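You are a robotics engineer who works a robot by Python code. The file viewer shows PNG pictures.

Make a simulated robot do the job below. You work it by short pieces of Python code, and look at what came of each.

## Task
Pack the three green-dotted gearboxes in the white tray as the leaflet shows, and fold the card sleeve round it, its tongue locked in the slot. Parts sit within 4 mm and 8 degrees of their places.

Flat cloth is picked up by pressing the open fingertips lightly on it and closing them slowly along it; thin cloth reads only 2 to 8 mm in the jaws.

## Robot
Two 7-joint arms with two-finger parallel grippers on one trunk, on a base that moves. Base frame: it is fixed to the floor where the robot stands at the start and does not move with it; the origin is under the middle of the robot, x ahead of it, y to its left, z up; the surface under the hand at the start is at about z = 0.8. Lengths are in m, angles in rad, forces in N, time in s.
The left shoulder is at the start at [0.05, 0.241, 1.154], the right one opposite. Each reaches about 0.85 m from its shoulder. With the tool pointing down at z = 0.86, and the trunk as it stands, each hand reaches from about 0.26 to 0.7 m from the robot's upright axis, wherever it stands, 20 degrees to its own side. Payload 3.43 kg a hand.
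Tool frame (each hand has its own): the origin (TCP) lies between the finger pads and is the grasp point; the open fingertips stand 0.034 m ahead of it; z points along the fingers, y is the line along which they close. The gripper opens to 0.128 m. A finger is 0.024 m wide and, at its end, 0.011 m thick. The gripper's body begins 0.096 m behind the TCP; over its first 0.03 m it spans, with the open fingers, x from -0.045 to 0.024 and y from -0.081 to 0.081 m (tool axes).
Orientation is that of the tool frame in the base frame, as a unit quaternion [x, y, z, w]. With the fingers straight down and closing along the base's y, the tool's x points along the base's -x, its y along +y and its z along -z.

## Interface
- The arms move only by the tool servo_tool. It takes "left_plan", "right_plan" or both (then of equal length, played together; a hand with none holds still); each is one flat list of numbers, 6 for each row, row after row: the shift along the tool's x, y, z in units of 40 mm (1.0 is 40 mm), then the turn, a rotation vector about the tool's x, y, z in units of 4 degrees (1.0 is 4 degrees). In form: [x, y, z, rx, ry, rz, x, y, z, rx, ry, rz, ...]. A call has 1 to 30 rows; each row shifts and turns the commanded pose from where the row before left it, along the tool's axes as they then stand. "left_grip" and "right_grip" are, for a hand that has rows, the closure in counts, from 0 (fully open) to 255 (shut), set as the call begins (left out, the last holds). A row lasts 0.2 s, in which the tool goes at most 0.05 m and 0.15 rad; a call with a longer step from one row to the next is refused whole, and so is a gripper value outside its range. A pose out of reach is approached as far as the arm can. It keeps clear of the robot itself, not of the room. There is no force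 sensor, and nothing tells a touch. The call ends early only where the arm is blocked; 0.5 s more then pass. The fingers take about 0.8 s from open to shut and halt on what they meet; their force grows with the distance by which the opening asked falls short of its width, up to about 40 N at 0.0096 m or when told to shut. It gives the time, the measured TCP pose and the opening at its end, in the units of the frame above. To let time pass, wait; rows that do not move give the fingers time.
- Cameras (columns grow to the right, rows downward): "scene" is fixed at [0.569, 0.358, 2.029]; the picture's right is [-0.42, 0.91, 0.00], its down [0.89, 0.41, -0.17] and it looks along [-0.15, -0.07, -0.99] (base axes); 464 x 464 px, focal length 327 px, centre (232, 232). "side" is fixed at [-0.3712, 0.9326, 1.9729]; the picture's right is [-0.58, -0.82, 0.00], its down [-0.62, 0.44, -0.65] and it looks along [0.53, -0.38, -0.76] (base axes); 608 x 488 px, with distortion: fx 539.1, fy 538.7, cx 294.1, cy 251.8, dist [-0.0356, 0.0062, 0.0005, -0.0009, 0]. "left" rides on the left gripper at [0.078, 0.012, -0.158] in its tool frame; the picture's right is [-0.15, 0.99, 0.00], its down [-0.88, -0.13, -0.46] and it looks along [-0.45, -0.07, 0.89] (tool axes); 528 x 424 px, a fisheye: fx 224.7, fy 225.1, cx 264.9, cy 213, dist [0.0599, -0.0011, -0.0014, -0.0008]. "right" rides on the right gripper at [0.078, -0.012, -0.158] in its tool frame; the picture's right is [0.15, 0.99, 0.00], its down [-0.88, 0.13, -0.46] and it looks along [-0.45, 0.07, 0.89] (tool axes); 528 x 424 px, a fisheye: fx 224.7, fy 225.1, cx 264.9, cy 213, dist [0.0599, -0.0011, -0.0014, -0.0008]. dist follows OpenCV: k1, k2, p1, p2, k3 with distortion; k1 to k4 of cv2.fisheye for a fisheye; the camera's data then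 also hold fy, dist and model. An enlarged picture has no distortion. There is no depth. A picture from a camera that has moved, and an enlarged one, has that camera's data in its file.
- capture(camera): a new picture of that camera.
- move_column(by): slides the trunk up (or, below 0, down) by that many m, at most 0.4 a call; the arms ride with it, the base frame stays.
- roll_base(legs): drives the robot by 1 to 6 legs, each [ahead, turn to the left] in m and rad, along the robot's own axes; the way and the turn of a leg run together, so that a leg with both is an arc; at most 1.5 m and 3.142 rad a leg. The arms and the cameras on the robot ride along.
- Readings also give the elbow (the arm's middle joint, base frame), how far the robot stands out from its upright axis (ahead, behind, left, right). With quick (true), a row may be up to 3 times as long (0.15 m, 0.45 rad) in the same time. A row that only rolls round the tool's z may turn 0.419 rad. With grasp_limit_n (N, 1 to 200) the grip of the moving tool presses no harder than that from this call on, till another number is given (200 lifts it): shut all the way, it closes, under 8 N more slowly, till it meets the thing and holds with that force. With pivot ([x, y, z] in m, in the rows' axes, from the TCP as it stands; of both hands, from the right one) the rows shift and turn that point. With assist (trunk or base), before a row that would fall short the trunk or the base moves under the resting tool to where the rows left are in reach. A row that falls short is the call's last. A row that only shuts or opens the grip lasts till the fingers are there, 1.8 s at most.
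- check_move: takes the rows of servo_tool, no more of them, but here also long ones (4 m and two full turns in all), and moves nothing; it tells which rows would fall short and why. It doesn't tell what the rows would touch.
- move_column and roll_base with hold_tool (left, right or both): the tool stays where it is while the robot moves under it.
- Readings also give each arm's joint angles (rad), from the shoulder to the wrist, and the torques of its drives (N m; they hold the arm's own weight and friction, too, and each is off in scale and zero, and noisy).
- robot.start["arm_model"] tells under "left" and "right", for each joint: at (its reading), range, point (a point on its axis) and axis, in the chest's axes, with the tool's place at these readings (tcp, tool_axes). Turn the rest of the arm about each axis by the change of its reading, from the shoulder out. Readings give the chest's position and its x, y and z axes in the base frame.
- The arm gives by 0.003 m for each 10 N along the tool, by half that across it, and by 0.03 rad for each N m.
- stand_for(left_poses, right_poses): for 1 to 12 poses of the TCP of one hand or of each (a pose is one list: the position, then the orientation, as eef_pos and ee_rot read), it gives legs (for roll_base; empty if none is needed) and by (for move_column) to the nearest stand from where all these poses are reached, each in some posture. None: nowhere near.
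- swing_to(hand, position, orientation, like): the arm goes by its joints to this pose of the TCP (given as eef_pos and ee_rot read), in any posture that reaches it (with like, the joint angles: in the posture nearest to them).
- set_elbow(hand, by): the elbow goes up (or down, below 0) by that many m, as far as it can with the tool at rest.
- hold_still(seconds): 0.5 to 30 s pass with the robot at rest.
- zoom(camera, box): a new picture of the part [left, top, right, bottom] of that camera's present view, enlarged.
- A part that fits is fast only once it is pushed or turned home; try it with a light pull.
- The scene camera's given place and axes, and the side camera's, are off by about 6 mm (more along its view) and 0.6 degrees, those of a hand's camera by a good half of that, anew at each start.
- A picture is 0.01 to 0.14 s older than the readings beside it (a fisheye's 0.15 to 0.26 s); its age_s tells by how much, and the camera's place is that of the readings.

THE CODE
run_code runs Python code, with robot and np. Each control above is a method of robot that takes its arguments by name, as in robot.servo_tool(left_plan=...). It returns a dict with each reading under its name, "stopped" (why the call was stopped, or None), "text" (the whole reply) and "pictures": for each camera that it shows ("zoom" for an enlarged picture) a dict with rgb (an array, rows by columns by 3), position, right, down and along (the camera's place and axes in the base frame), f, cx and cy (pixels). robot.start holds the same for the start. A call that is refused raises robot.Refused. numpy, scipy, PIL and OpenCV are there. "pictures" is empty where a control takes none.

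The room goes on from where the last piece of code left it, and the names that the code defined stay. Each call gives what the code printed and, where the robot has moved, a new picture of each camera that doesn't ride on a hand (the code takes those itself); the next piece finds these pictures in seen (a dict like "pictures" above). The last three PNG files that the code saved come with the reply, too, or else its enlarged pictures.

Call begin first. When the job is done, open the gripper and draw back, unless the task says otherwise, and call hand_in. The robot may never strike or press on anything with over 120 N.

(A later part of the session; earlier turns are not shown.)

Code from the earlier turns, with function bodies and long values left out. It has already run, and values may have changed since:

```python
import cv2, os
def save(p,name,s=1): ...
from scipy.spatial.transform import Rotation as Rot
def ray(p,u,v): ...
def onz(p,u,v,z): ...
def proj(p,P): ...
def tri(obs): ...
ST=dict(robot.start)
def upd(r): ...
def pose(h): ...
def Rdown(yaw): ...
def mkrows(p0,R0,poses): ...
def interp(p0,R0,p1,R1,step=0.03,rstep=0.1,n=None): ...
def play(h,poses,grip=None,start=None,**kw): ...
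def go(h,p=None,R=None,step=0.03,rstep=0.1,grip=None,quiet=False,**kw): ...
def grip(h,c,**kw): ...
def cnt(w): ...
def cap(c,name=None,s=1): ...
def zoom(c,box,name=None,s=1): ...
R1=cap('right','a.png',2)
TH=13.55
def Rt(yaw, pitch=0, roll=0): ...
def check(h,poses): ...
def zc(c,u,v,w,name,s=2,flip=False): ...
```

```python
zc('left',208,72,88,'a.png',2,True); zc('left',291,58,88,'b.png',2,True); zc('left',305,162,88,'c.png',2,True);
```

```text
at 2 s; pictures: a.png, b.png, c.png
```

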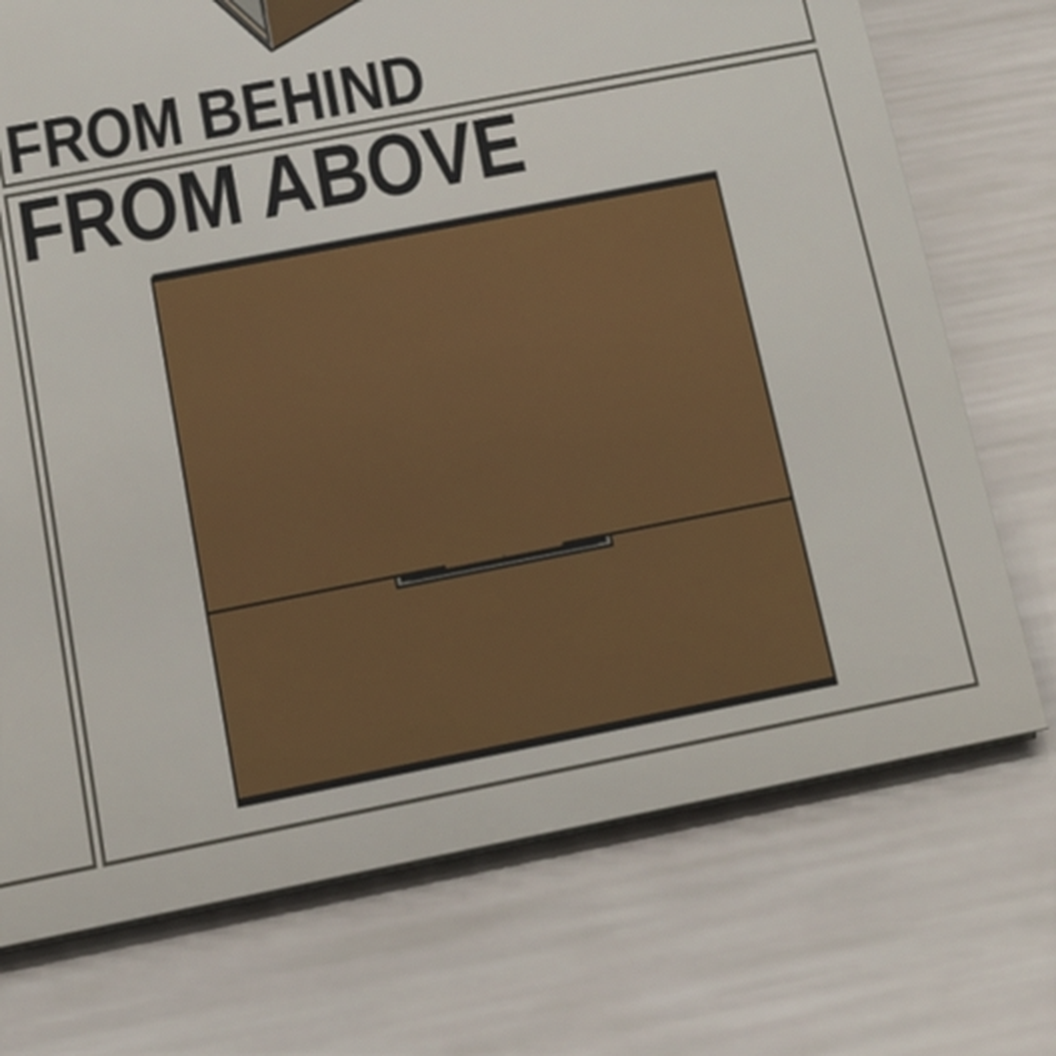

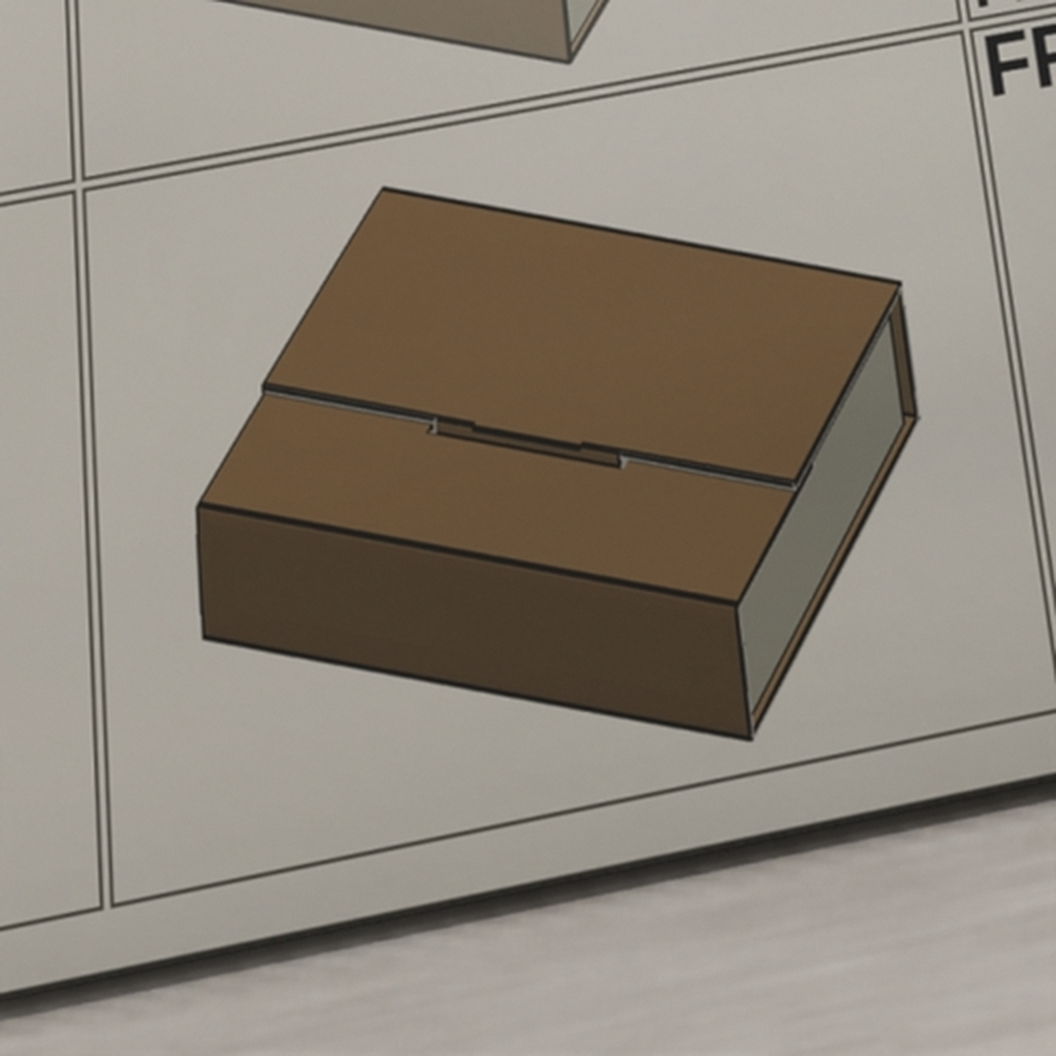

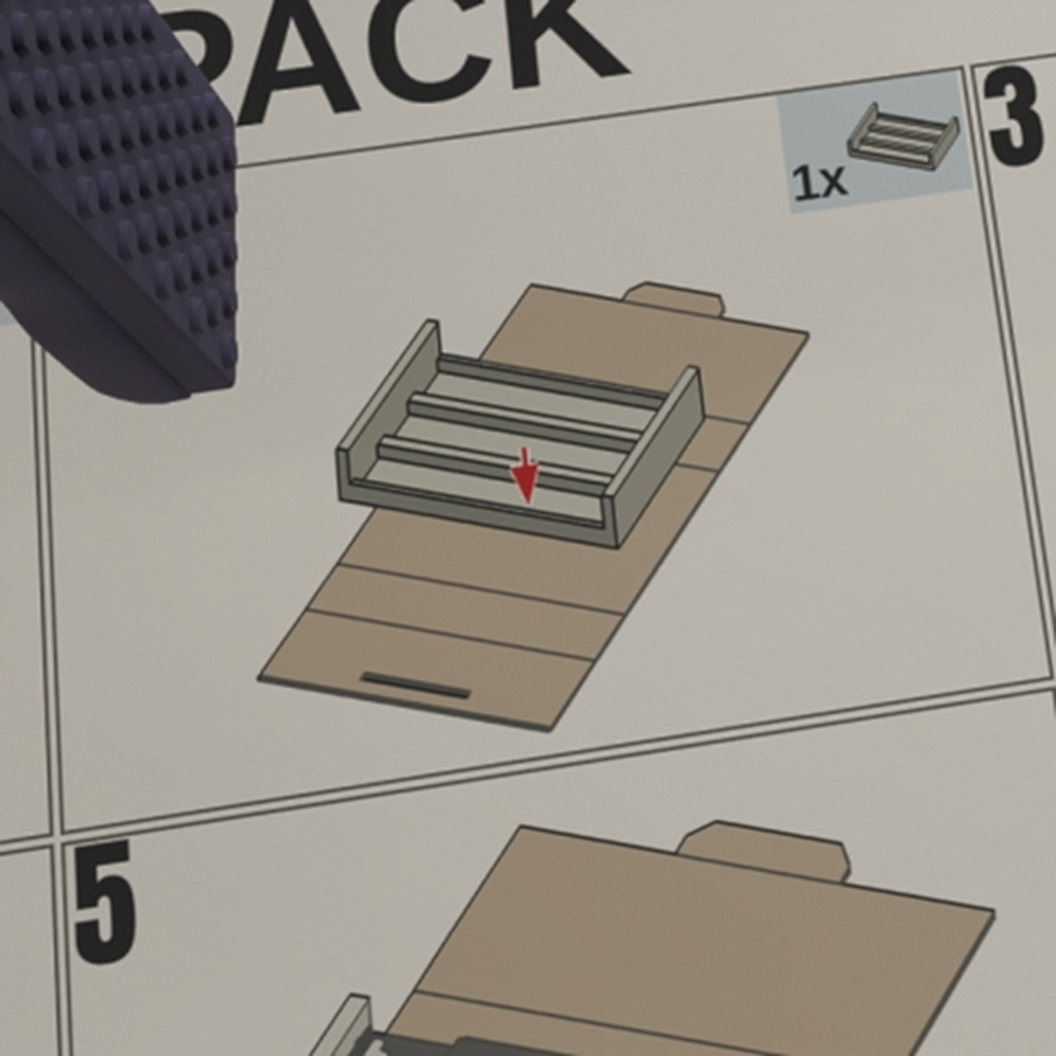

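```python
go('left',[0.34,0.36,1.10],Rt(TH,0))
check('right',[(np.array([0.60,-0.15,0.98]),Rt(TH,15))])
go('right',[0.60,-0.15,0.98],Rt(TH,15))
R2=cap('right','a.png',2)
```

```text
left at [0.3398 0.3588 1.0983] err mm [-0.2 -1.2 -1.7] rot deg [0.   0.   0.12] w 0.128
every row is in reach
right at [ 0.6005 -0.1486  0.9791] err mm [ 0.5  1.4 -0.9] rot deg [0.   0.31 0.24] w 0.1281
at 7 s; pictures: scene, side, a.png
```

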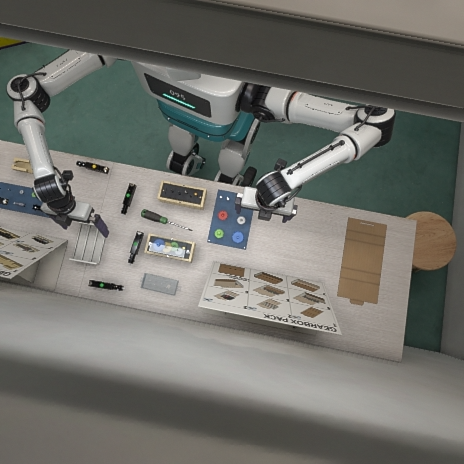

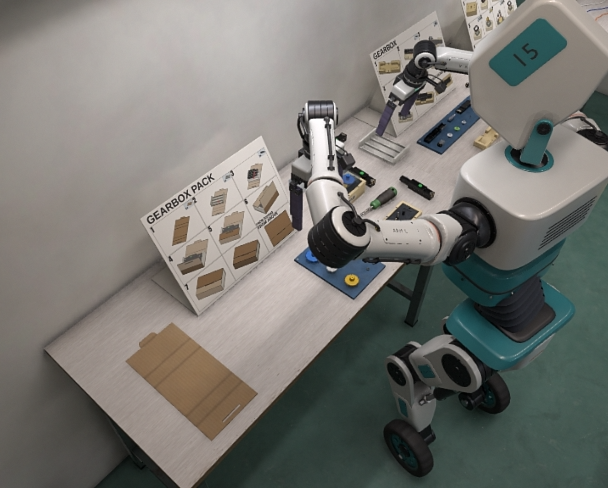

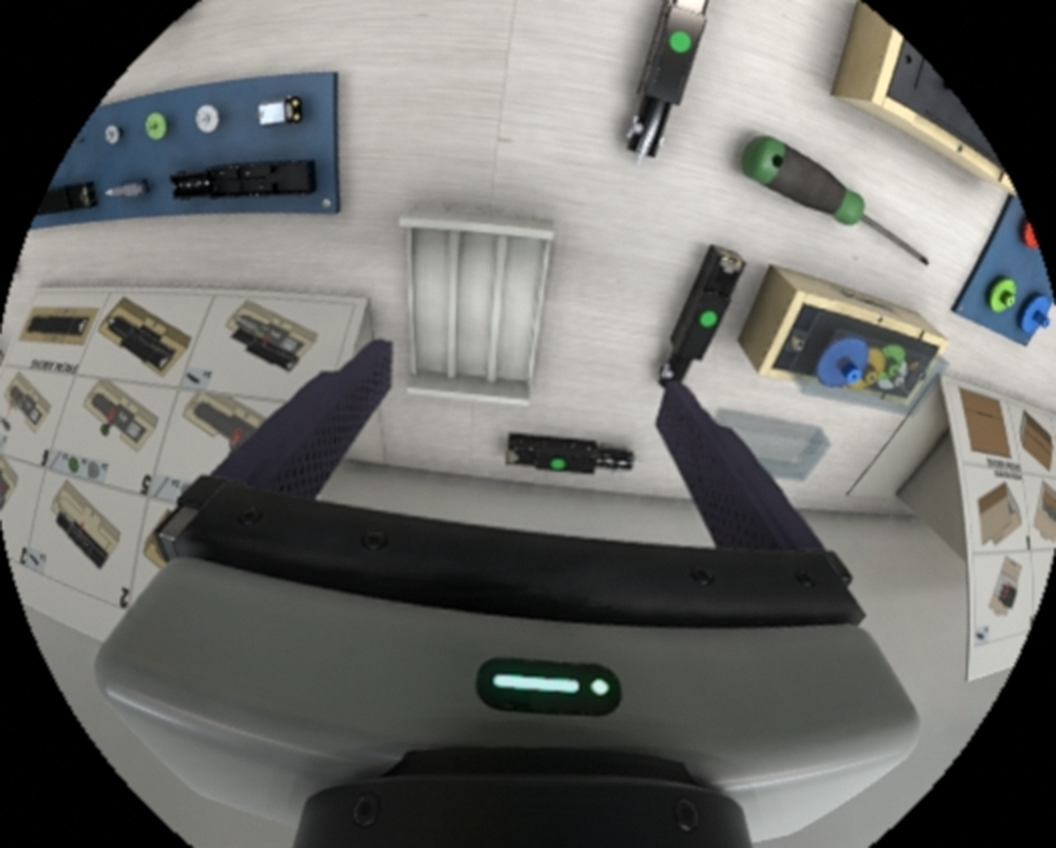

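```python
T1=zc('right',238,155,120,'a.png',2); G3a=zc('right',284,227,80,'b.png',2); G2a=zc('right',351,157,90,'c.png',2)
print({k:(v if k!='rgb' else v.shape) for k,v in T1.items()})
```

```text
{'position': array([ 0.4927, -0.1889,  1.112 ]), 'right': array([-0.3719,  0.9276, -0.0353]), 'down': array([0.6852, 0.3   , 0.6636]), 'along': array([ 0.6261,  0.2226, -0.7472]), 'f': 896.1, 'cx': 386.1, 'cy': 519.1, 'age_s': 0.226, 'rgb': (528, 528, 3)}
at 7 s; pictures: a.png, b.png, c.png
```

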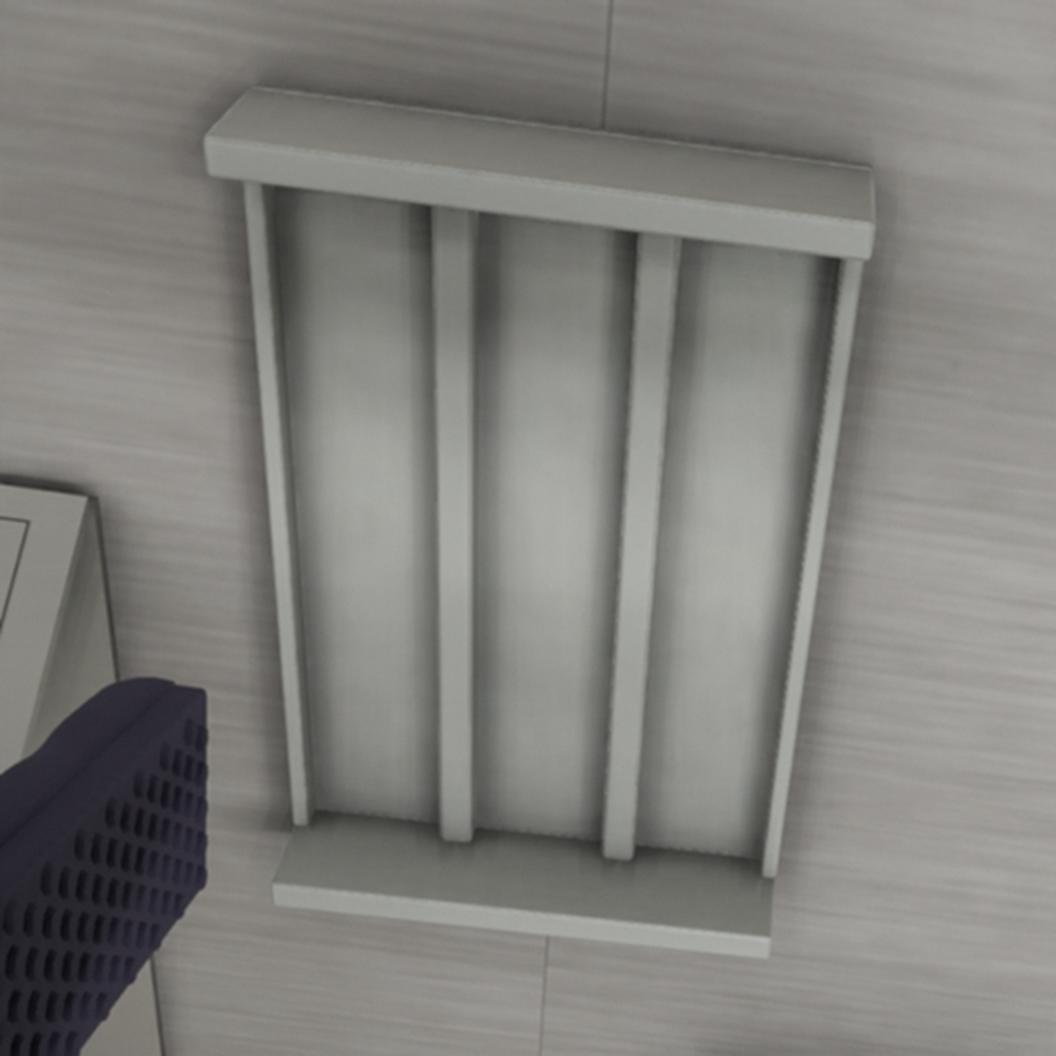

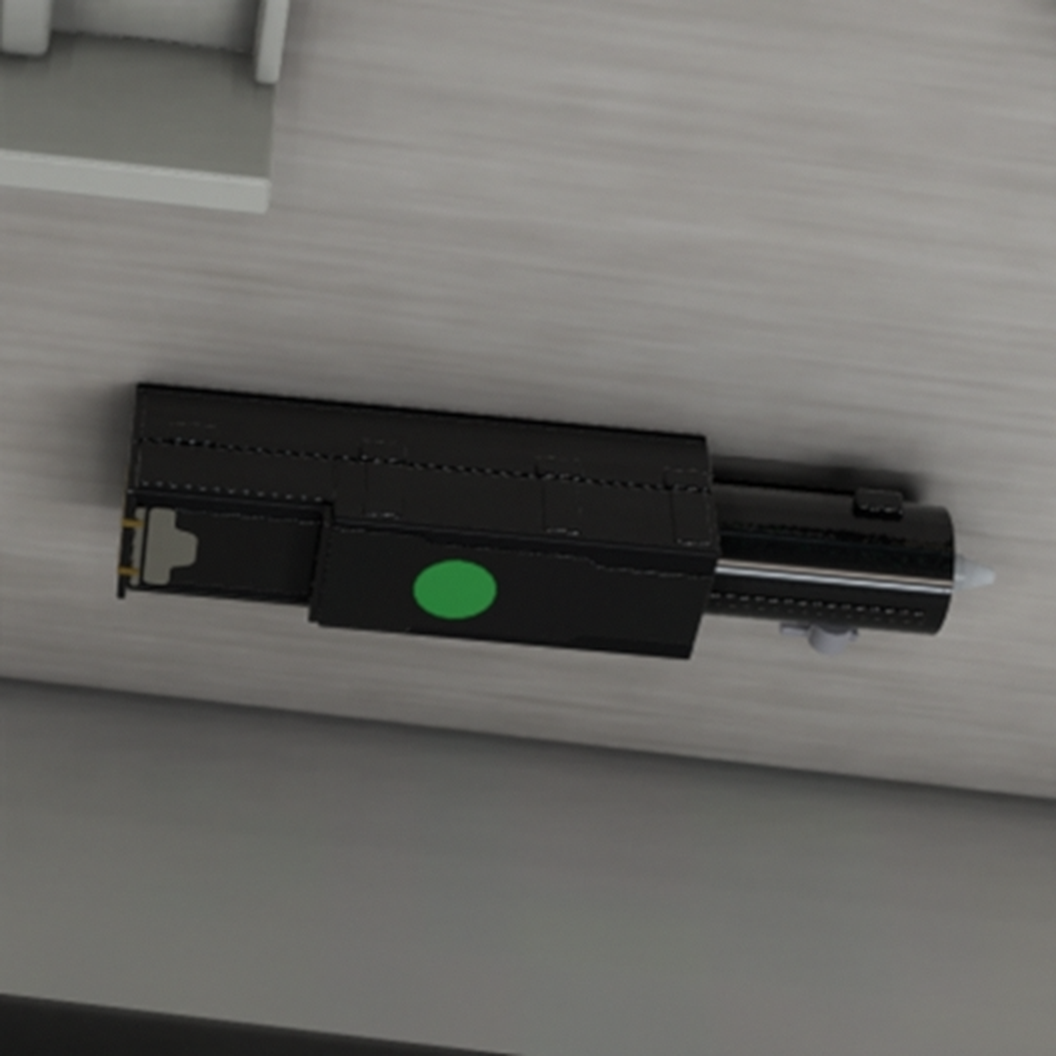

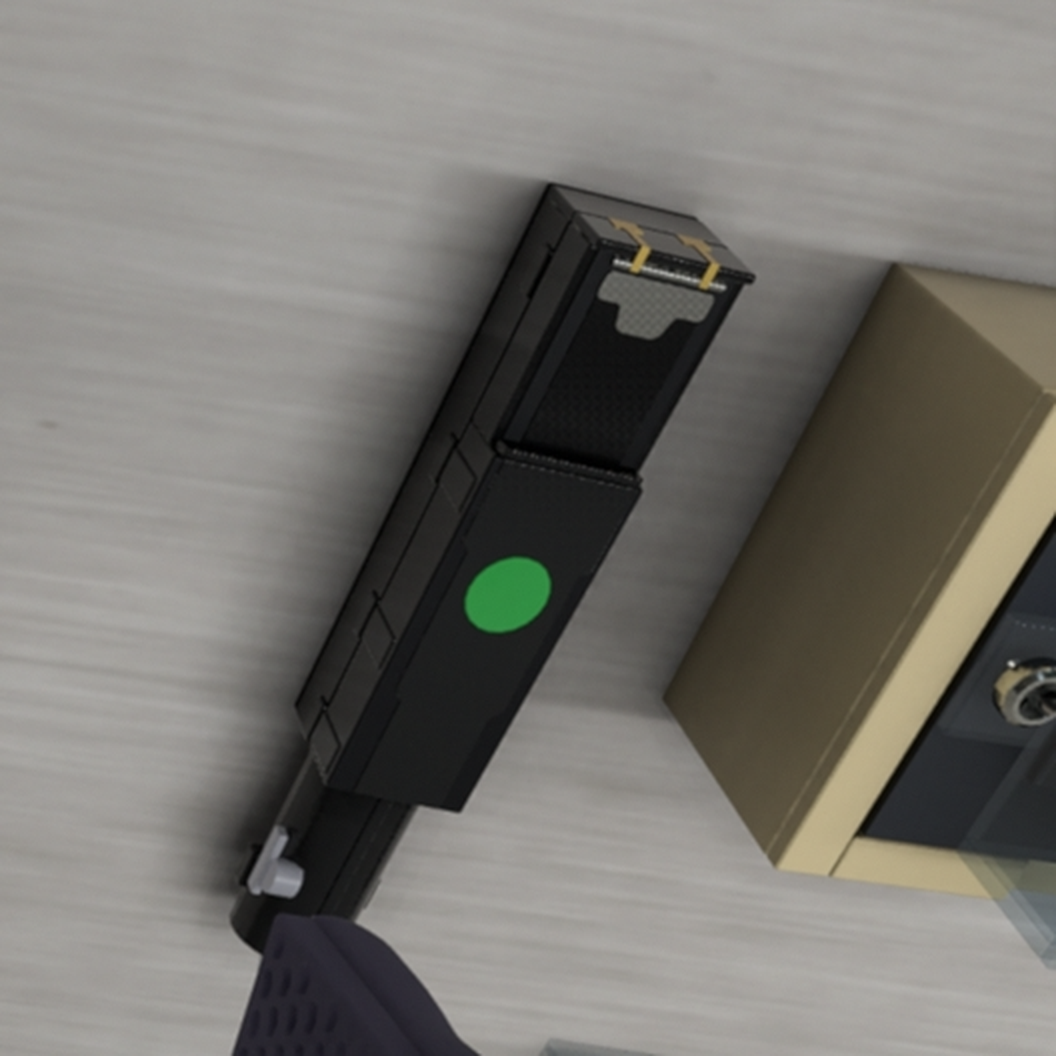

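```python
from scipy.optimize import least_squares
from scipy import ndimage as ndi
CAL={'left':np.zeros(6),'right':np.zeros(6),'scene':np.zeros(6),'side':np.zeros(6)}
def tag(p,c):
    p=dict(p); p['cam']=c
    p['Rt']=pose(c)[1] if c in('left','right') else Rot.identity()
    if c in('left','right'): p['tcp']=pose(c)[0]
    return p
def cor(p,cal=None):
    cal=CAL[p['cam']] if cal is None else cal
    q=dict(p); R=p['Rt']; dR=R*Rot.from_rotvec(cal[3:6])*R.inv()
    q['position']=np.array(p['position'])+R.apply(cal[:3])
    for k in('right','down','along'): q[k]=dR.apply(np.array(p[k]))
    return q
def cap(c,name=None,s=1,raw=False):
    r=upd(robot.capture(camera=c)); p=tag(r['pictures'][c],c)
    if name: save(p,name,s)
    return p if raw else cor(p)
def zoom(c,box,name=None,s=1,raw=False):
    r=upd(robot.zoom(camera=c,box=[int(round(b)) for b in box])); p=tag(r['pictures']['zoom'],c)
    if name: save(p,name,s)
    return p if raw else cor(p)
SZ={'left':(528,424),'right':(528,424),'scene':(464,464),'side':(608,488)}
def zat(c,P,w=90,name=None,s=2,base=None,raw=False):
    b=base if base is not None else cap(c)
    u,v=proj(b,P)[0]; W,H=SZ[c]
    u=np.clip(u,w/2,W-w/2); v=np.clip(v,w/2,H-w/2)
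    return zoom(c,[u-w/2,v-w/2,u+w/2,v+w/2],name,s,raw)
def blob(p,P,col='g',rad=0.0055):
    im=p['rgb'].astype(float); r,g,b=im[...,0],im[...,1],im[...,2]
    s=(g-np.maximum(r,b)) if col=='g' else (np.minimum(r,g)-b)
    u,v=proj(p,P)[0]; dist=np.linalg.norm(np.array(P)-p['position']); rp=rad/dist*p['f']
    m=s>30; lab,n=ndi.label(m); best=None
    for i in range(1,n+1):
        ys,xs=np.nonzero(lab==i)
        if len(xs)<0.35*np.pi*rp**2 or len(xs)>2.0*np.pi*rp**2: continue
        d=np.hypot(xs.mean()-u,ys.mean()-v)
        if d<4*rp and (best is None or d<best[0]): best=(d,i)
    if best is None: return None
    mm=lab==best[1]; thr=np.median(s[mm])/2
    mm=ndi.binary_dilation(mm,iterations=3)&(s>thr)
    cs,_=cv2.findContours(mm.astype(np.uint8),cv2.RETR_EXTERNAL,cv2.CHAIN_APPROX_NONE); c=max(cs,key=len)
    if len(c)<8: return None
    (cx,cy),(a1,a2),an=cv2.fitEllipse(c); ys,xs=np.nonzero(mm)
    if np.hypot(xs.mean()-cx,ys.mean()-cy)>0.04*rp+0.3 or xs.min()==0 or ys.min()==0 or xs.max()==mm.shape[1]-1 or ys.max()==mm.shape[0]-1: return None
    if abs(len(xs)/(np.pi*(a1+1)*(a2+1)/4)-1)>0.06: return None
    return xs.mean()+0.5,ys.mean()+0.5
LM={'g3':onz(G3a,455/2,589/2,0.828),'g2':onz(G2a,508/2,595/2,0.828),'g1':onz(R2,680/2,41/2,0.828),'y':onz(R1,248/2,283/2,0.828)}
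print(LM)
OBS=[]
def observe(c,names=None):
    b=cap(c); got=[]
    for k,P in LM.items():
        if names and k not in names: continue
        u,v=proj(b,P)[0]
        if c in('left','right') and (np.hypot(u-265,v-213)>215 or v<30 or v>250): continue
        z=zat(c,P,60 if c in('left','right') else 60,base=b,raw=True)
        o=blob(cor(z),P,'y' if k=='y' else 'g')
        if o is not None:
            z2={kk:vv for kk,vv in z.items() if kk!='rgb'}; OBS.append((c,k,z2,o)); got.append((k,np.round(np.array(o)-proj(cor(z),P)[0],1)))
    print(c,got)
observe('right')
for p,R in [([0.55,-0.10,0.97],Rt(TH,0)),([0.50,-0.13,0.97],Rt(TH+60,0)),([0.50,-0.13,1.0],Rt(TH+90,10)),([0.48,-0.15,0.97],Rt(TH-50,0)),([0.48,-0.2,1.02],Rt(TH-80,0)),([0.45,-0.2,1.02],Rt(TH,25))]:
    r=check('right',[(np.array(p),R)])
    if 'every row' not in r['text']: continue
    go('right',p,R); observe('right')
```

```text
{'g3': array([ 0.7638, -0.063 ,  0.828 ]), 'g2': array([ 0.5832, -0.0239,  0.828 ]), 'g1': array([ 0.4348, -0.1338,  0.828 ]), 'y': array([ 0.3811, -0.2965,  0.828 ])}
right [('g3', array([0.2, 0.9])), ('g2', array([-0.7, -0.3]))]
every row is in reach
right at [ 0.5487 -0.1011  0.9702] err mm [-1.3 -1.1  0.2] rot deg [-0.06 -0.47 -0.22] w 0.1281
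right [('g2', array([ 34.7, -22.1]))]
right hand would fall short: row 1 (row 1: joint 7 at its end (1 is at the shoulder); short by 0.023 m and 0.436 rad; another posture of the arm reaches the last pose; with assist the robot looks for a place from which the rows are in reach)
right hand would fall short: row 1 (row 1: joint 7 at its end (1 is at the shoulder); short by 0.04 m and 0.977 rad; another posture of the arm reaches the last pose; with assist the robot looks for a place from which the rows are in reach)
every row is in reach
right at [ 0.4817 -0.1505  0.9696] err mm [ 1.7 -0.5 -0.4] rot deg [-0.11  0.4  -0.13] w 0.1281
right [('g2', array([  1.7, -21.6])), ('g1', array([  0.9, -58.3])), ('y', array([-7.6, -9.5]))]
every row is in reach
right at [ 0.4796 -0.2001  1.0217] err mm [-0.4 -0.1  1.7] rot deg [ 0.22 -0.28  0.28] w 0.1281
right [('g1', array([ -8.6, -32.6]))]
every row is in reach
right at [ 0.4491 -0.2001  1.0182] err mm [-0.9 -0.1 -1.8] rot deg [-0.34 -0.04 -0.34] w 0.1281
right [('g3', array([23.5, -4.1])), ('g1', array([ 25.4, -37.5]))]
at 15 s; pictures: scene, side, 058_zoom.png, 059_zoom.png, 060_zoom.png
```

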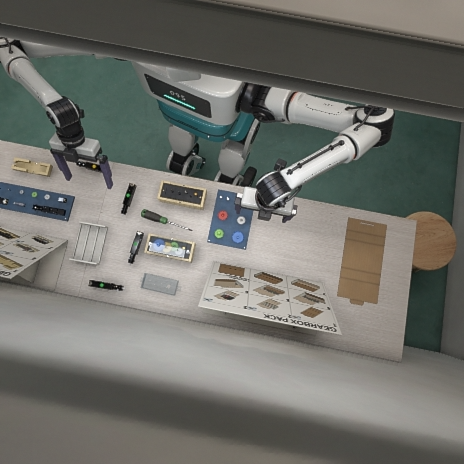

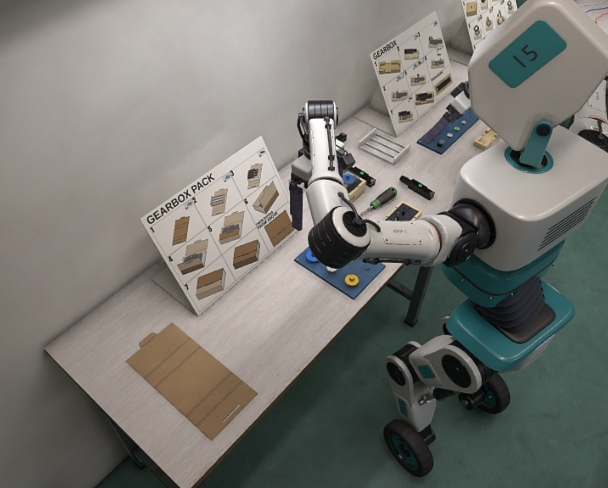

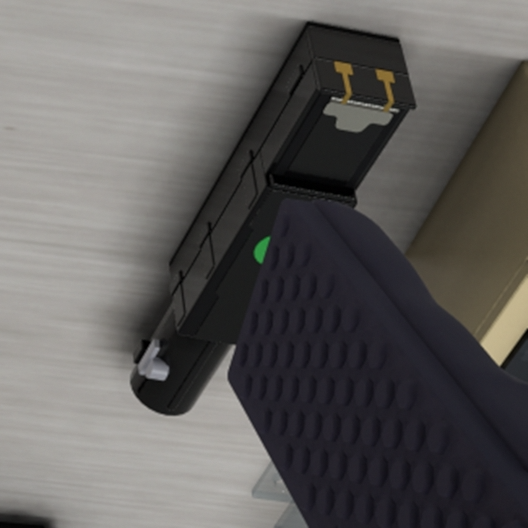

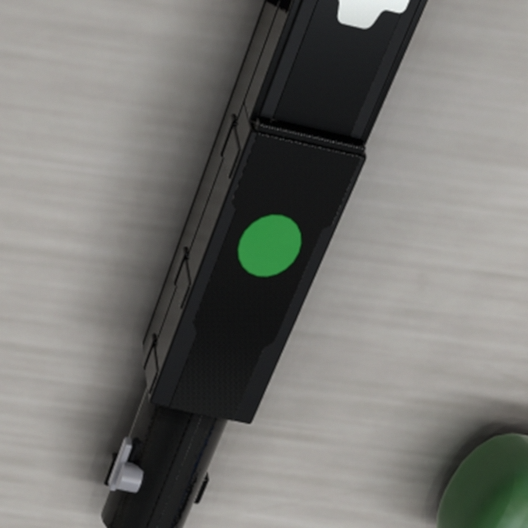

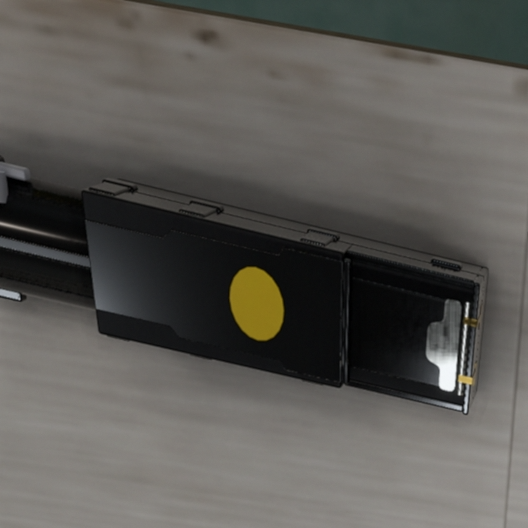

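```python
def blob(p,P,col='g',rad=0.0055,dbg=False):
    im=p['rgb'].astype(float); r,g,b=im[...,0],im[...,1],im[...,2]
    s=(g-np.maximum(r,b)) if col=='g' else (np.minimum(r,g)-b)
    u,v=proj(p,P)[0]; dist=np.linalg.norm(np.array(P)-p['position']); rp=rad/dist*p['f']
    m=s>30; lab,n=ndi.label(m); best=None
    for i in range(1,n+1):
        ys,xs=np.nonzero(lab==i)
        if len(xs)<0.3*np.pi*rp**2 or len(xs)>3.0*np.pi*rp**2: continue
        d=np.hypot(xs.mean()-u,ys.mean()-v)
        if d<4*rp and (best is None or d<best[0]): best=(d,i)
    if best is None: return None
    mm=lab==best[1]; thr=np.median(s[mm])/2
    mm=ndi.binary_fill_holes(ndi.binary_dilation(mm,iterations=3)&(s>thr))
    cs,_=cv2.findContours(mm.astype(np.uint8),cv2.RETR_EXTERNAL,cv2.CHAIN_APPROX_NONE); c=max(cs,key=len)
    if len(c)<8: return None
    (cx,cy),(a1,a2),an=cv2.fitEllipse(c); ys,xs=np.nonzero(mm)
    e1=np.hypot(xs.mean()-cx,ys.mean()-cy); e2=len(xs)/(np.pi*(a1+1)*(a2+1)/4)-1
    if dbg: print(e1,e2,rp,a1,a2)
    if e1>0.03*rp+0.3 or xs.min()==0 or ys.min()==0 or xs.max()==mm.shape[1]-1 or ys.max()==mm.shape[0]-1: return None
    if abs(e2)>0.08: return None
    return xs.mean()+0.5,ys.mean()+0.5
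def ba(cams,prior=(0.003,0.006),verbose=True):
    ob=[o for o in OBS if o[0] in cams]; names=sorted({o[1] for o in ob})
    def res(x):
        out=[]
        for c,k,z,o in ob:
            cal=x[6*cams.index(c):6*cams.index(c)+6]; P=x[6*len(cams)+3*names.index(k):][:3]
            q=cor(z,cal); out+=list((proj(q,P)[0]-np.array(o))/q['f']*np.linalg.norm(P-q['position'])/0.0004)
        for i,c in enumerate(cams):
            m=1 if c in('left','right') else 2
            out+=list(x[6*i:6*i+3]/prior[0]/m)+list(x[6*i+3:6*i+6]/prior[1]/m)
        for j,k in enumerate(names): out+=list((x[6*len(cams)+3*j:][:3]-LM[k])/0.05)
        return np.array(out)
    x0=np.concatenate([CAL[c] for c in cams]+[LM[k] for k in names])
    s=least_squares(res,x0,loss='soft_l1',f_scale=2,x_scale=0.001)
    sd=np.sqrt(np.diag(np.linalg.inv(s.jac.T@s.jac)))
    for i,c in enumerate(cams):
        CAL[c]=s.x[6*i:6*i+6]; print(c,'mm',CAL[c][:3]*1e3,'deg',np.degrees(CAL[c][3:]),'sd',sd[6*i:6*i+3]*1e3,np.degrees(sd[6*i+3:6*i+6]))
    for j,k in enumerate(names): LM[k]=s.x[6*len(cams)+3*j:][:3]; print(k,LM[k],sd[6*len(cams)+3*j:][:3]*1e3)
    rr=res(s.x)[:2*len(ob)]*0.4; print('n',len(ob),'rms mm',rr.std(),'max',abs(rr).max())
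    return rr
ba(['right'])
observe('right')
for p,R in [([0.45,-0.12,0.92],Rt(TH,0)),([0.47,-0.15,0.92],Rt(TH+45,0)),([0.45,-0.2,0.93],Rt(TH-45,0)),([0.42,-0.25,0.93],Rt(TH-100,0)),([0.42,-0.22,0.96],Rt(TH-140,0)),([0.5,-0.15,0.96],Rt(TH-90,-15)),([0.58,-0.06,0.95],Rt(TH-30,0)),([0.58,-0.04,0.94],Rt(TH+20,15)),([0.50,-0.09,1.05],Rt(TH,15))]:
    r=check('right',[(np.array(p),R)])
    if 'every row' not in r['text']: continue
    go('right',p,R,quiet=True); observe('right')
rr=ba(['right']); print(np.round(rr,1))
cap('right','a.png');
```

```text
right mm [  1.6549   8.2535 -17.0912] deg [ 1.7575 -0.2169  0.2579] sd [1.613  2.9691 2.2598] [0.441  0.2696 0.2829]
g1 [ 0.4271 -0.131   0.8252] [0.5009 0.8311 2.0581]
g2 [ 0.5834 -0.0206  0.8306] [0.8706 1.2448 3.5856]
g3 [ 0.7742 -0.0602  0.8295] [3.1096 1.856  4.0942]
y [ 0.3752 -0.3067  0.8353] [ 5.7492 27.1859 41.9253]
n 9 rms mm 0.9863038957873959 max 3.698485211612544
right [('g3', array([4. , 0.2])), ('g1', array([-0.5, -0.6]))]
every row is in reach
right [('g1', array([ 7.6, 26. ]))]
right hand would fall short: row 1 (row 1: joint 7 at its end (1 is at the shoulder); short by 0.003 m and 0.07 rad; another posture of the arm reaches the last pose; with assist the robot looks for a place from which the rows are in reach)
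every row is in reach
right [('g2', array([-13.8,  25.6])), ('g1', array([13.5, 34.9])), ('y', array([13.1, 15.5]))]
every row is in reach
right [('g1', array([40.5, -9.8])), ('y', array([ 30. , -16.9]))]
every row is in reach
right [('g1', array([  0.5, -41.4])), ('y', array([ 14.8, -48.8]))]
every row is in reach
right [('g2', array([ 35.2, -60.4])), ('g1', array([21.3, -4.1]))]
every row is in reach
right [('g2', array([7.8, 6.4]))]
every row is in reach
right [('g3', array([-11.2,   3.9])), ('g2', array([23.5,  1.5]))]
every row is in reach
right [('g3', array([-39.2, -18.4])), ('g2', array([-15.9, -16.6])), ('g1', array([-12.8, -35.2]))]
right mm [ 8.8695 -0.324  -4.3942] deg [ 0.0941 -2.2712 -0.9045] sd [1.0242 0.8348 1.0742] [0.14   0.1951 0.1339]
g1 [ 0.4303 -0.132   0.8268] [0.2684 0.3264 1.2262]
g2 [ 0.5853 -0.0189  0.8267] [0.5523 0.5546 1.6506]
g3 [ 0.7466 -0.0602  0.8543] [2.2351 1.0248 2.5531]
y [ 0.3826 -0.3052  0.8268] [0.547  0.9582 2.4535]
n 27 rms mm 2.704802193902026 max 11.938103973774666
[ 7.4 -0.7  0.5  0.1 -5.4  0.9  0.7  0.6  0.2  0.3 -0.2 -0.6  0.6 -4.2 -1.3  0.1 -0.4 -0.  -1.3  0.1 -0.4  0.1 -3.6 -0.5  1.8 -4.3  0.5 -1.4  0.1
 -0.  -0.4 -0.8  1.   0.1  1.5  1.8  0.1  0.3 -4.  11.9 -5.5  0.5  0.1 -0.2 -0.4  2.  -3.9  0.2  5.6 -0.8  0.3 -1.   0.5  1.4]
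at 32 s; pictures: scene, side, a.png
```

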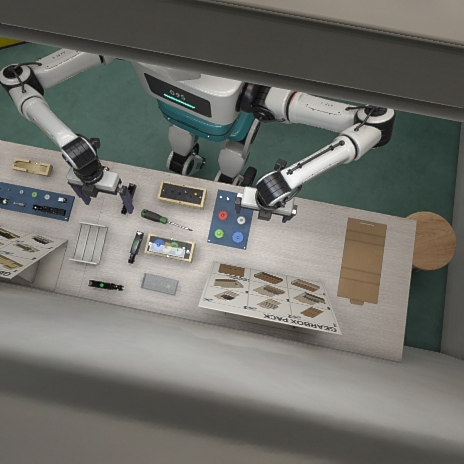

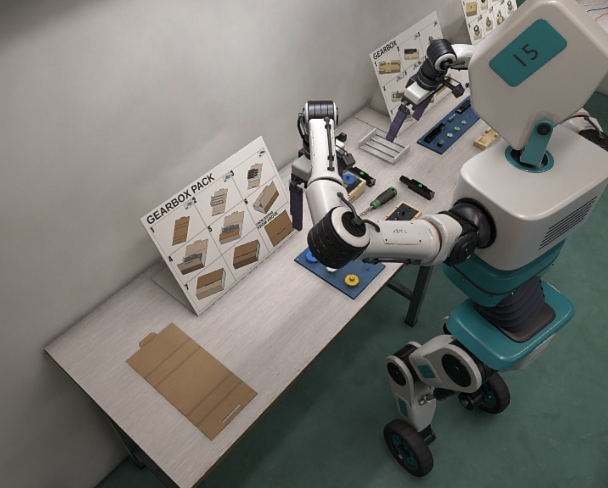

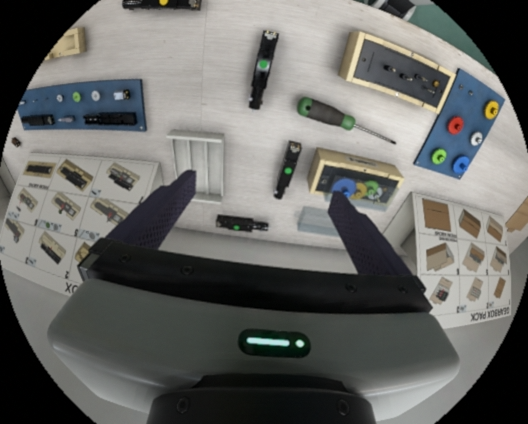

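```python
def ba(cams,prior=(0.003,0.005),sig=0.0008):
    ob=[o for o in OBS if o[0] in cams]; names=sorted({o[1] for o in ob})
    def res(x):
        out=[]
        for c,k,z,o in ob:
            cal=x[6*cams.index(c):6*cams.index(c)+6]; P=x[6*len(cams)+3*names.index(k):][:3]
            oo,d=ray(cor(z,cal),*o); e=(P-oo)-d*((P-oo)@d); out+=list(e/sig)
        for i,c in enumerate(cams):
            m=1 if c in('left','right') else 2
            out+=list(x[6*i:6*i+3]/prior[0]/m)+list(x[6*i+3:6*i+6]/prior[1]/m)
        for j,k in enumerate(names): out+=list((x[6*len(cams)+3*j:][:3]-LM[k])/0.05)
        return np.array(out)
    x0=np.concatenate([CAL[c]*0 for c in cams]+[LM[k] for k in names])
    s=least_squares(res,x0,loss='soft_l1',f_scale=2,x_scale=0.001)
    sd=np.sqrt(np.diag(np.linalg.inv(s.jac.T@s.jac)))
    for i,c in enumerate(cams):
        CAL[c]=s.x[6*i:6*i+6]; print(c,'mm',CAL[c][:3]*1e3,'deg',np.degrees(CAL[c][3:]),'sd',sd[6*i:6*i+3]*1e3,np.degrees(sd[6*i+3:6*i+6]))
    for j,k in enumerate(names): LM[k]=s.x[6*len(cams)+3*j:][:3]; print(k,LM[k],sd[6*len(cams)+3*j:][:3]*1e3)
    rr=(res(s.x)[:3*len(ob)]*sig*1e3).reshape(-1,3); print('n',len(ob),'rms mm',rr.std(),'max',abs(rr).max())
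    return rr
rr=ba(['right'])
for (c,k,z,o),e in zip(OBS,rr):
    print(k,np.round(e,1),'off',z['Rt'].inv().apply(z['position']-z['tcp']),'al',z['Rt'].inv().apply(z['along']),'xy',np.round([(o[0]-z['cx'])/z['f'],(o[1]-z['cy'])/z['f']],2),z['f'],z['tcp'])
```

```text
right mm [ 5.8686 -0.7689 -4.6891] deg [-0.0058 -1.5789 -0.5189] sd [1.5594 1.1639 1.9614] [0.1925 0.2865 0.2301]
g1 [ 0.4307 -0.1312  0.824 ] [0.4643 0.6252 2.3848]
g2 [ 0.5829 -0.02    0.8304] [1.0312 0.9867 2.9557]
g3 [ 0.75   -0.0618  0.8488] [4.0052 1.8603 4.4292]
y [ 0.3812 -0.3058  0.8236] [0.9659 2.1515 5.0229]
n 27 rms mm 1.7936811089210354 max 8.779356179544534
g3 [-3.3  4.9 -1.1] off [ 0.0768 -0.0133 -0.1576] al [-0.4498  0.066   0.8906] xy [0.06 0.09] 1934.5 [ 0.6005 -0.1486  0.9791]
g2 [-1.6  1.7  0.4] off [ 0.0768 -0.0133 -0.1576] al [-0.4498  0.066   0.8906] xy [ 0.42 -0.25] 1598.3 [ 0.6005 -0.1486  0.9791]
g2 [ 2.3 -2.8 -0.2] off [ 0.0763 -0.0124 -0.1564] al [-0.4518  0.0663  0.8896] xy [ 0.2  -0.06] 1893.2 [ 0.5487 -0.1011  0.9702]
g2 [0.4 1.1 0.6] off [ 0.0778 -0.013  -0.157 ] al [-0.4496  0.0673  0.8906] xy [ 0.51 -0.13] 1557.5 [ 0.4817 -0.1505  0.9696]
g1 [1.2 0.7 0. ] off [ 0.0778 -0.013  -0.157 ] al [-0.4496  0.0673  0.8906] xy [-0.02 -0.42] 1728.7 [ 0.4817 -0.1505  0.9696]
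y [ 0.1  0.2 -0.1] off [ 0.0778 -0.013  -0.157 ] al [-0.4496  0.0673  0.8906] xy [-0.6  -0.29] 1386.9 [ 0.4817 -0.1505  0.9696]
g1 [-0.5  2.6 -0. ] off [ 0.0772 -0.0134 -0.1556] al [-0.4493  0.0674  0.8907] xy [-0.01 -0.54] 1590.5 [ 0.4796 -0.2001  1.0217]
g3 [ 1.  -2.1  0.2] off [ 0.0775 -0.0127 -0.159 ] al [-0.449   0.0685  0.8909] xy [0.06 0.11] 1930.7 [ 0.4491 -0.2001  1.0182]
g1 [ 0.1 -0.5 -0.2] off [ 0.0775 -0.0127 -0.159 ] al [-0.449   0.0685  0.8909] xy [ 0.28 -0.49] 1535.4 [ 0.4491 -0.2001  1.0182]
g3 [ 1.  -2.1  0.2] off [ 0.0775 -0.0127 -0.159 ] al [-0.449   0.0685  0.8909] xy [0.06 0.11] 1930.7 [ 0.4491 -0.2001  1.0182]
g1 [ 0.1 -0.5 -0.1] off [ 0.0775 -0.0127 -0.159 ] al [-0.449   0.0685  0.8909] xy [ 0.28 -0.49] 1497.7 [ 0.4491 -0.2001  1.0182]
g1 [ 0.7 -2.3 -0. ] off [ 0.0782 -0.0119 -0.1566] al [-0.45    0.0689  0.8905] xy [-0.   -0.27] 1832.7 [ 0.4499 -0.1196  0.9231]
g2 [-3.1  4.3 -0.2] off [ 0.0768 -0.0121 -0.1565] al [-0.4514  0.0671  0.8898] xy [0.72 0.01] 1333.8 [ 0.449  -0.1992  0.9283]
g1 [-1.3  1.5 -0.1] off [ 0.0768 -0.0121 -0.1565] al [-0.4514  0.0671  0.8898] xy [ 0.22 -0.35] 1666.7 [ 0.449  -0.1992  0.9283]
y [-0.4  0.5 -0.3] off [ 0.0768 -0.0121 -0.1565] al [-0.4514  0.0671  0.8898] xy [-0.47 -0.28] 1509.3 [ 0.449  -0.1992  0.9283]
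g1 [-0.8  0.7  0. ] off [ 0.0786 -0.0107 -0.1574] al [-0.4522  0.0654  0.8895] xy [ 0.16 -0.7 ] 1339.3 [ 0.4202 -0.2522  0.9292]
y [ 0.6  0.1 -0.1] off [ 0.0786 -0.0107 -0.1574] al [-0.4522  0.0654  0.8895] xy [-0.17 -0.05] 1893.2 [ 0.4202 -0.2522  0.9292]
g1 [ 0.6 -1.7 -0.2] off [ 0.0772 -0.0114 -0.1573] al [-0.4497  0.0675  0.8906] xy [-0.13 -0.54] 1552.5 [ 0.4216 -0.2183  0.9594]
y [-0.3 -0.8  0.5] off [ 0.0772 -0.0114 -0.1573] al [-0.4497  0.0675  0.8906] xy [0.01 0.04] 1946.1 [ 0.4216 -0.2183  0.9594]
g2 [ 0.9 -8.8 -2.7] off [ 0.0773 -0.0102 -0.1576] al [-0.4494  0.0651  0.8909] xy [ 0.42 -0.44] 1537.9 [ 0.5003 -0.1488  0.9594]
g1 [-3.1 -2.5  0.6] off [ 0.0773 -0.0102 -0.1576] al [-0.4494  0.0651  0.8909] xy [-0.2  -0.26] 1785.7 [ 0.5003 -0.1488  0.9594]
g2 [-1.  -0.1 -0.3] off [ 0.0758 -0.0132 -0.157 ] al [-0.452   0.0667  0.8895] xy [ 0.15 -0.21] 1850.1 [ 0.5768 -0.0585  0.951 ]
g3 [ 0.9 -0.4  1. ] off [ 0.0777 -0.0107 -0.1574] al [-0.4515  0.0673  0.8898] xy [-0.37  0.03] 1747.3 [ 0.5815 -0.0425  0.9399]
g2 [ 1.7 -1.6  0. ] off [ 0.0777 -0.0107 -0.1574] al [-0.4515  0.0673  0.8898] xy [ 0.08 -0.25] 1846.6 [ 0.5815 -0.0425  0.9399]
g3 [-1.2  4.7 -0.4] off [ 0.0778 -0.0123 -0.1578] al [-0.4486  0.0651  0.8913] xy [-0.13  0.07] 1923.1 [ 0.4997 -0.0896  1.0475]
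g2 [0.1 0.9 0.3] off [ 0.0778 -0.0123 -0.1578] al [-0.4486  0.0651  0.8913] xy [ 0.11 -0.19] 1882.2 [ 0.4997 -0.0896  1.0475]
g1 [2.2 1.4 0.3] off [ 0.0778 -0.0123 -0.1578] al [-0.4486  0.0651  0.8913] xy [-0.01 -0.75] 1348.5 [ 0.4997 -0.0896  1.0475]
at 32 s; pictures: none, as the robot has not moved
```

```python
n0=len(OBS)
observe('right'); print(ST['t'],pose('right')[0])
upd(robot.hold_still(seconds=1.0)); observe('right'); print(ST['t'],pose('right')[0])
go('right',[0.50,-0.14,0.98],Rt(TH-20,5)); print(ST['t'])
observe('right'); print(ST['t'],pose('right')[0])
upd(robot.hold_still(seconds=1.0)); observe('right'); print(ST['t'],pose('right')[0])
upd(robot.hold_still(seconds=1.0)); observe('right'); print(ST['t'],pose('right')[0])
for o in OBS[n0:]: print(o[1],o[3],o[2]['position'],o[2]['along'],onz(o[2],*o[3],0.828))
print(ST['text'])
cap('right','a.png');
```

```text
right [('g3', array([-18.8,  -1.4])), ('g2', array([-3.3, -2.2])), ('g1', array([ -1.9, -14.3]))]
32.3 [ 0.4997 -0.0896  1.0475]
right [('g3', array([-2.6, 12.3])), ('g2', array([ 3.5, 10.9])), ('g1', array([-3.3, 11.6]))]
33.3 [ 0.5    -0.0894  1.0471]
right at [ 0.5004 -0.14    0.9794] err mm [ 0.4  0.  -0.6] rot deg [ 0.28 -0.18 -0.08] w 0.1281
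34.6
right [('g1', array([ 0.2, -0.7]))]
34.6 [ 0.5004 -0.14    0.9794]
right [('g1', array([-1.4,  1.2]))]
35.6 [ 0.4997 -0.1398  0.9818]
right [('g1', array([-1.5,  1.2]))]
36.6 [ 0.4996 -0.1398  0.9817]
g3 (np.float64(249.1815286624204), np.float64(258.524567788899)) [ 0.3892 -0.1287  1.1793] [ 0.6339  0.2187 -0.7418] [ 0.7573 -0.0673  0.828 ]
g2 (np.float64(251.5608654303376), np.float64(273.8086067522587)) [ 0.3892 -0.1287  1.1793] [ 0.6339  0.2187 -0.7418] [ 0.577  -0.0237  0.828 ]
g1 (np.float64(261.5699067909454), np.float64(274.6391478029294)) [ 0.3892 -0.1287  1.1793] [ 0.6339  0.2187 -0.7418] [ 0.4244 -0.1319  0.828 ]
g3 (np.float64(263.6328413284133), np.float64(275.26752767527677)) [ 0.3897 -0.1288  1.1789] [ 0.6322  0.219  -0.7431] [ 0.7605 -0.0619  0.828 ]
g2 (np.float64(258.4590361445783), np.float64(280.92698795180723)) [ 0.3897 -0.1288  1.1789] [ 0.6322  0.219  -0.7431] [ 0.5793 -0.0211  0.828 ]
g1 (np.float64(261.99947460595445), np.float64(302.12206654991246)) [ 0.3897 -0.1288  1.1789] [ 0.6322  0.219  -0.7431] [ 0.4287 -0.1306  0.828 ]
g1 (np.float64(258.60471834376506), np.float64(281.3726528647087)) [ 0.407  -0.1425  1.1298] [ 0.5336  0.0089 -0.8457] [ 0.4279 -0.1305  0.828 ]
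g1 (np.float64(257.142266536965), np.float64(289.63691634241246)) [ 0.4068 -0.1424  1.1302] [ 0.5351  0.0093 -0.8447] [ 0.4282 -0.1307  0.828 ]
g1 (np.float64(256.9880604288499), np.float64(289.96881091617934)) [ 0.4068 -0.1424  1.1302] [ 0.5349  0.0094 -0.8448] [ 0.4282 -0.1307  0.828 ]
4.45 times; it has an f, cx and cy of its own
at 37 s; pictures: scene, side, a.png
```

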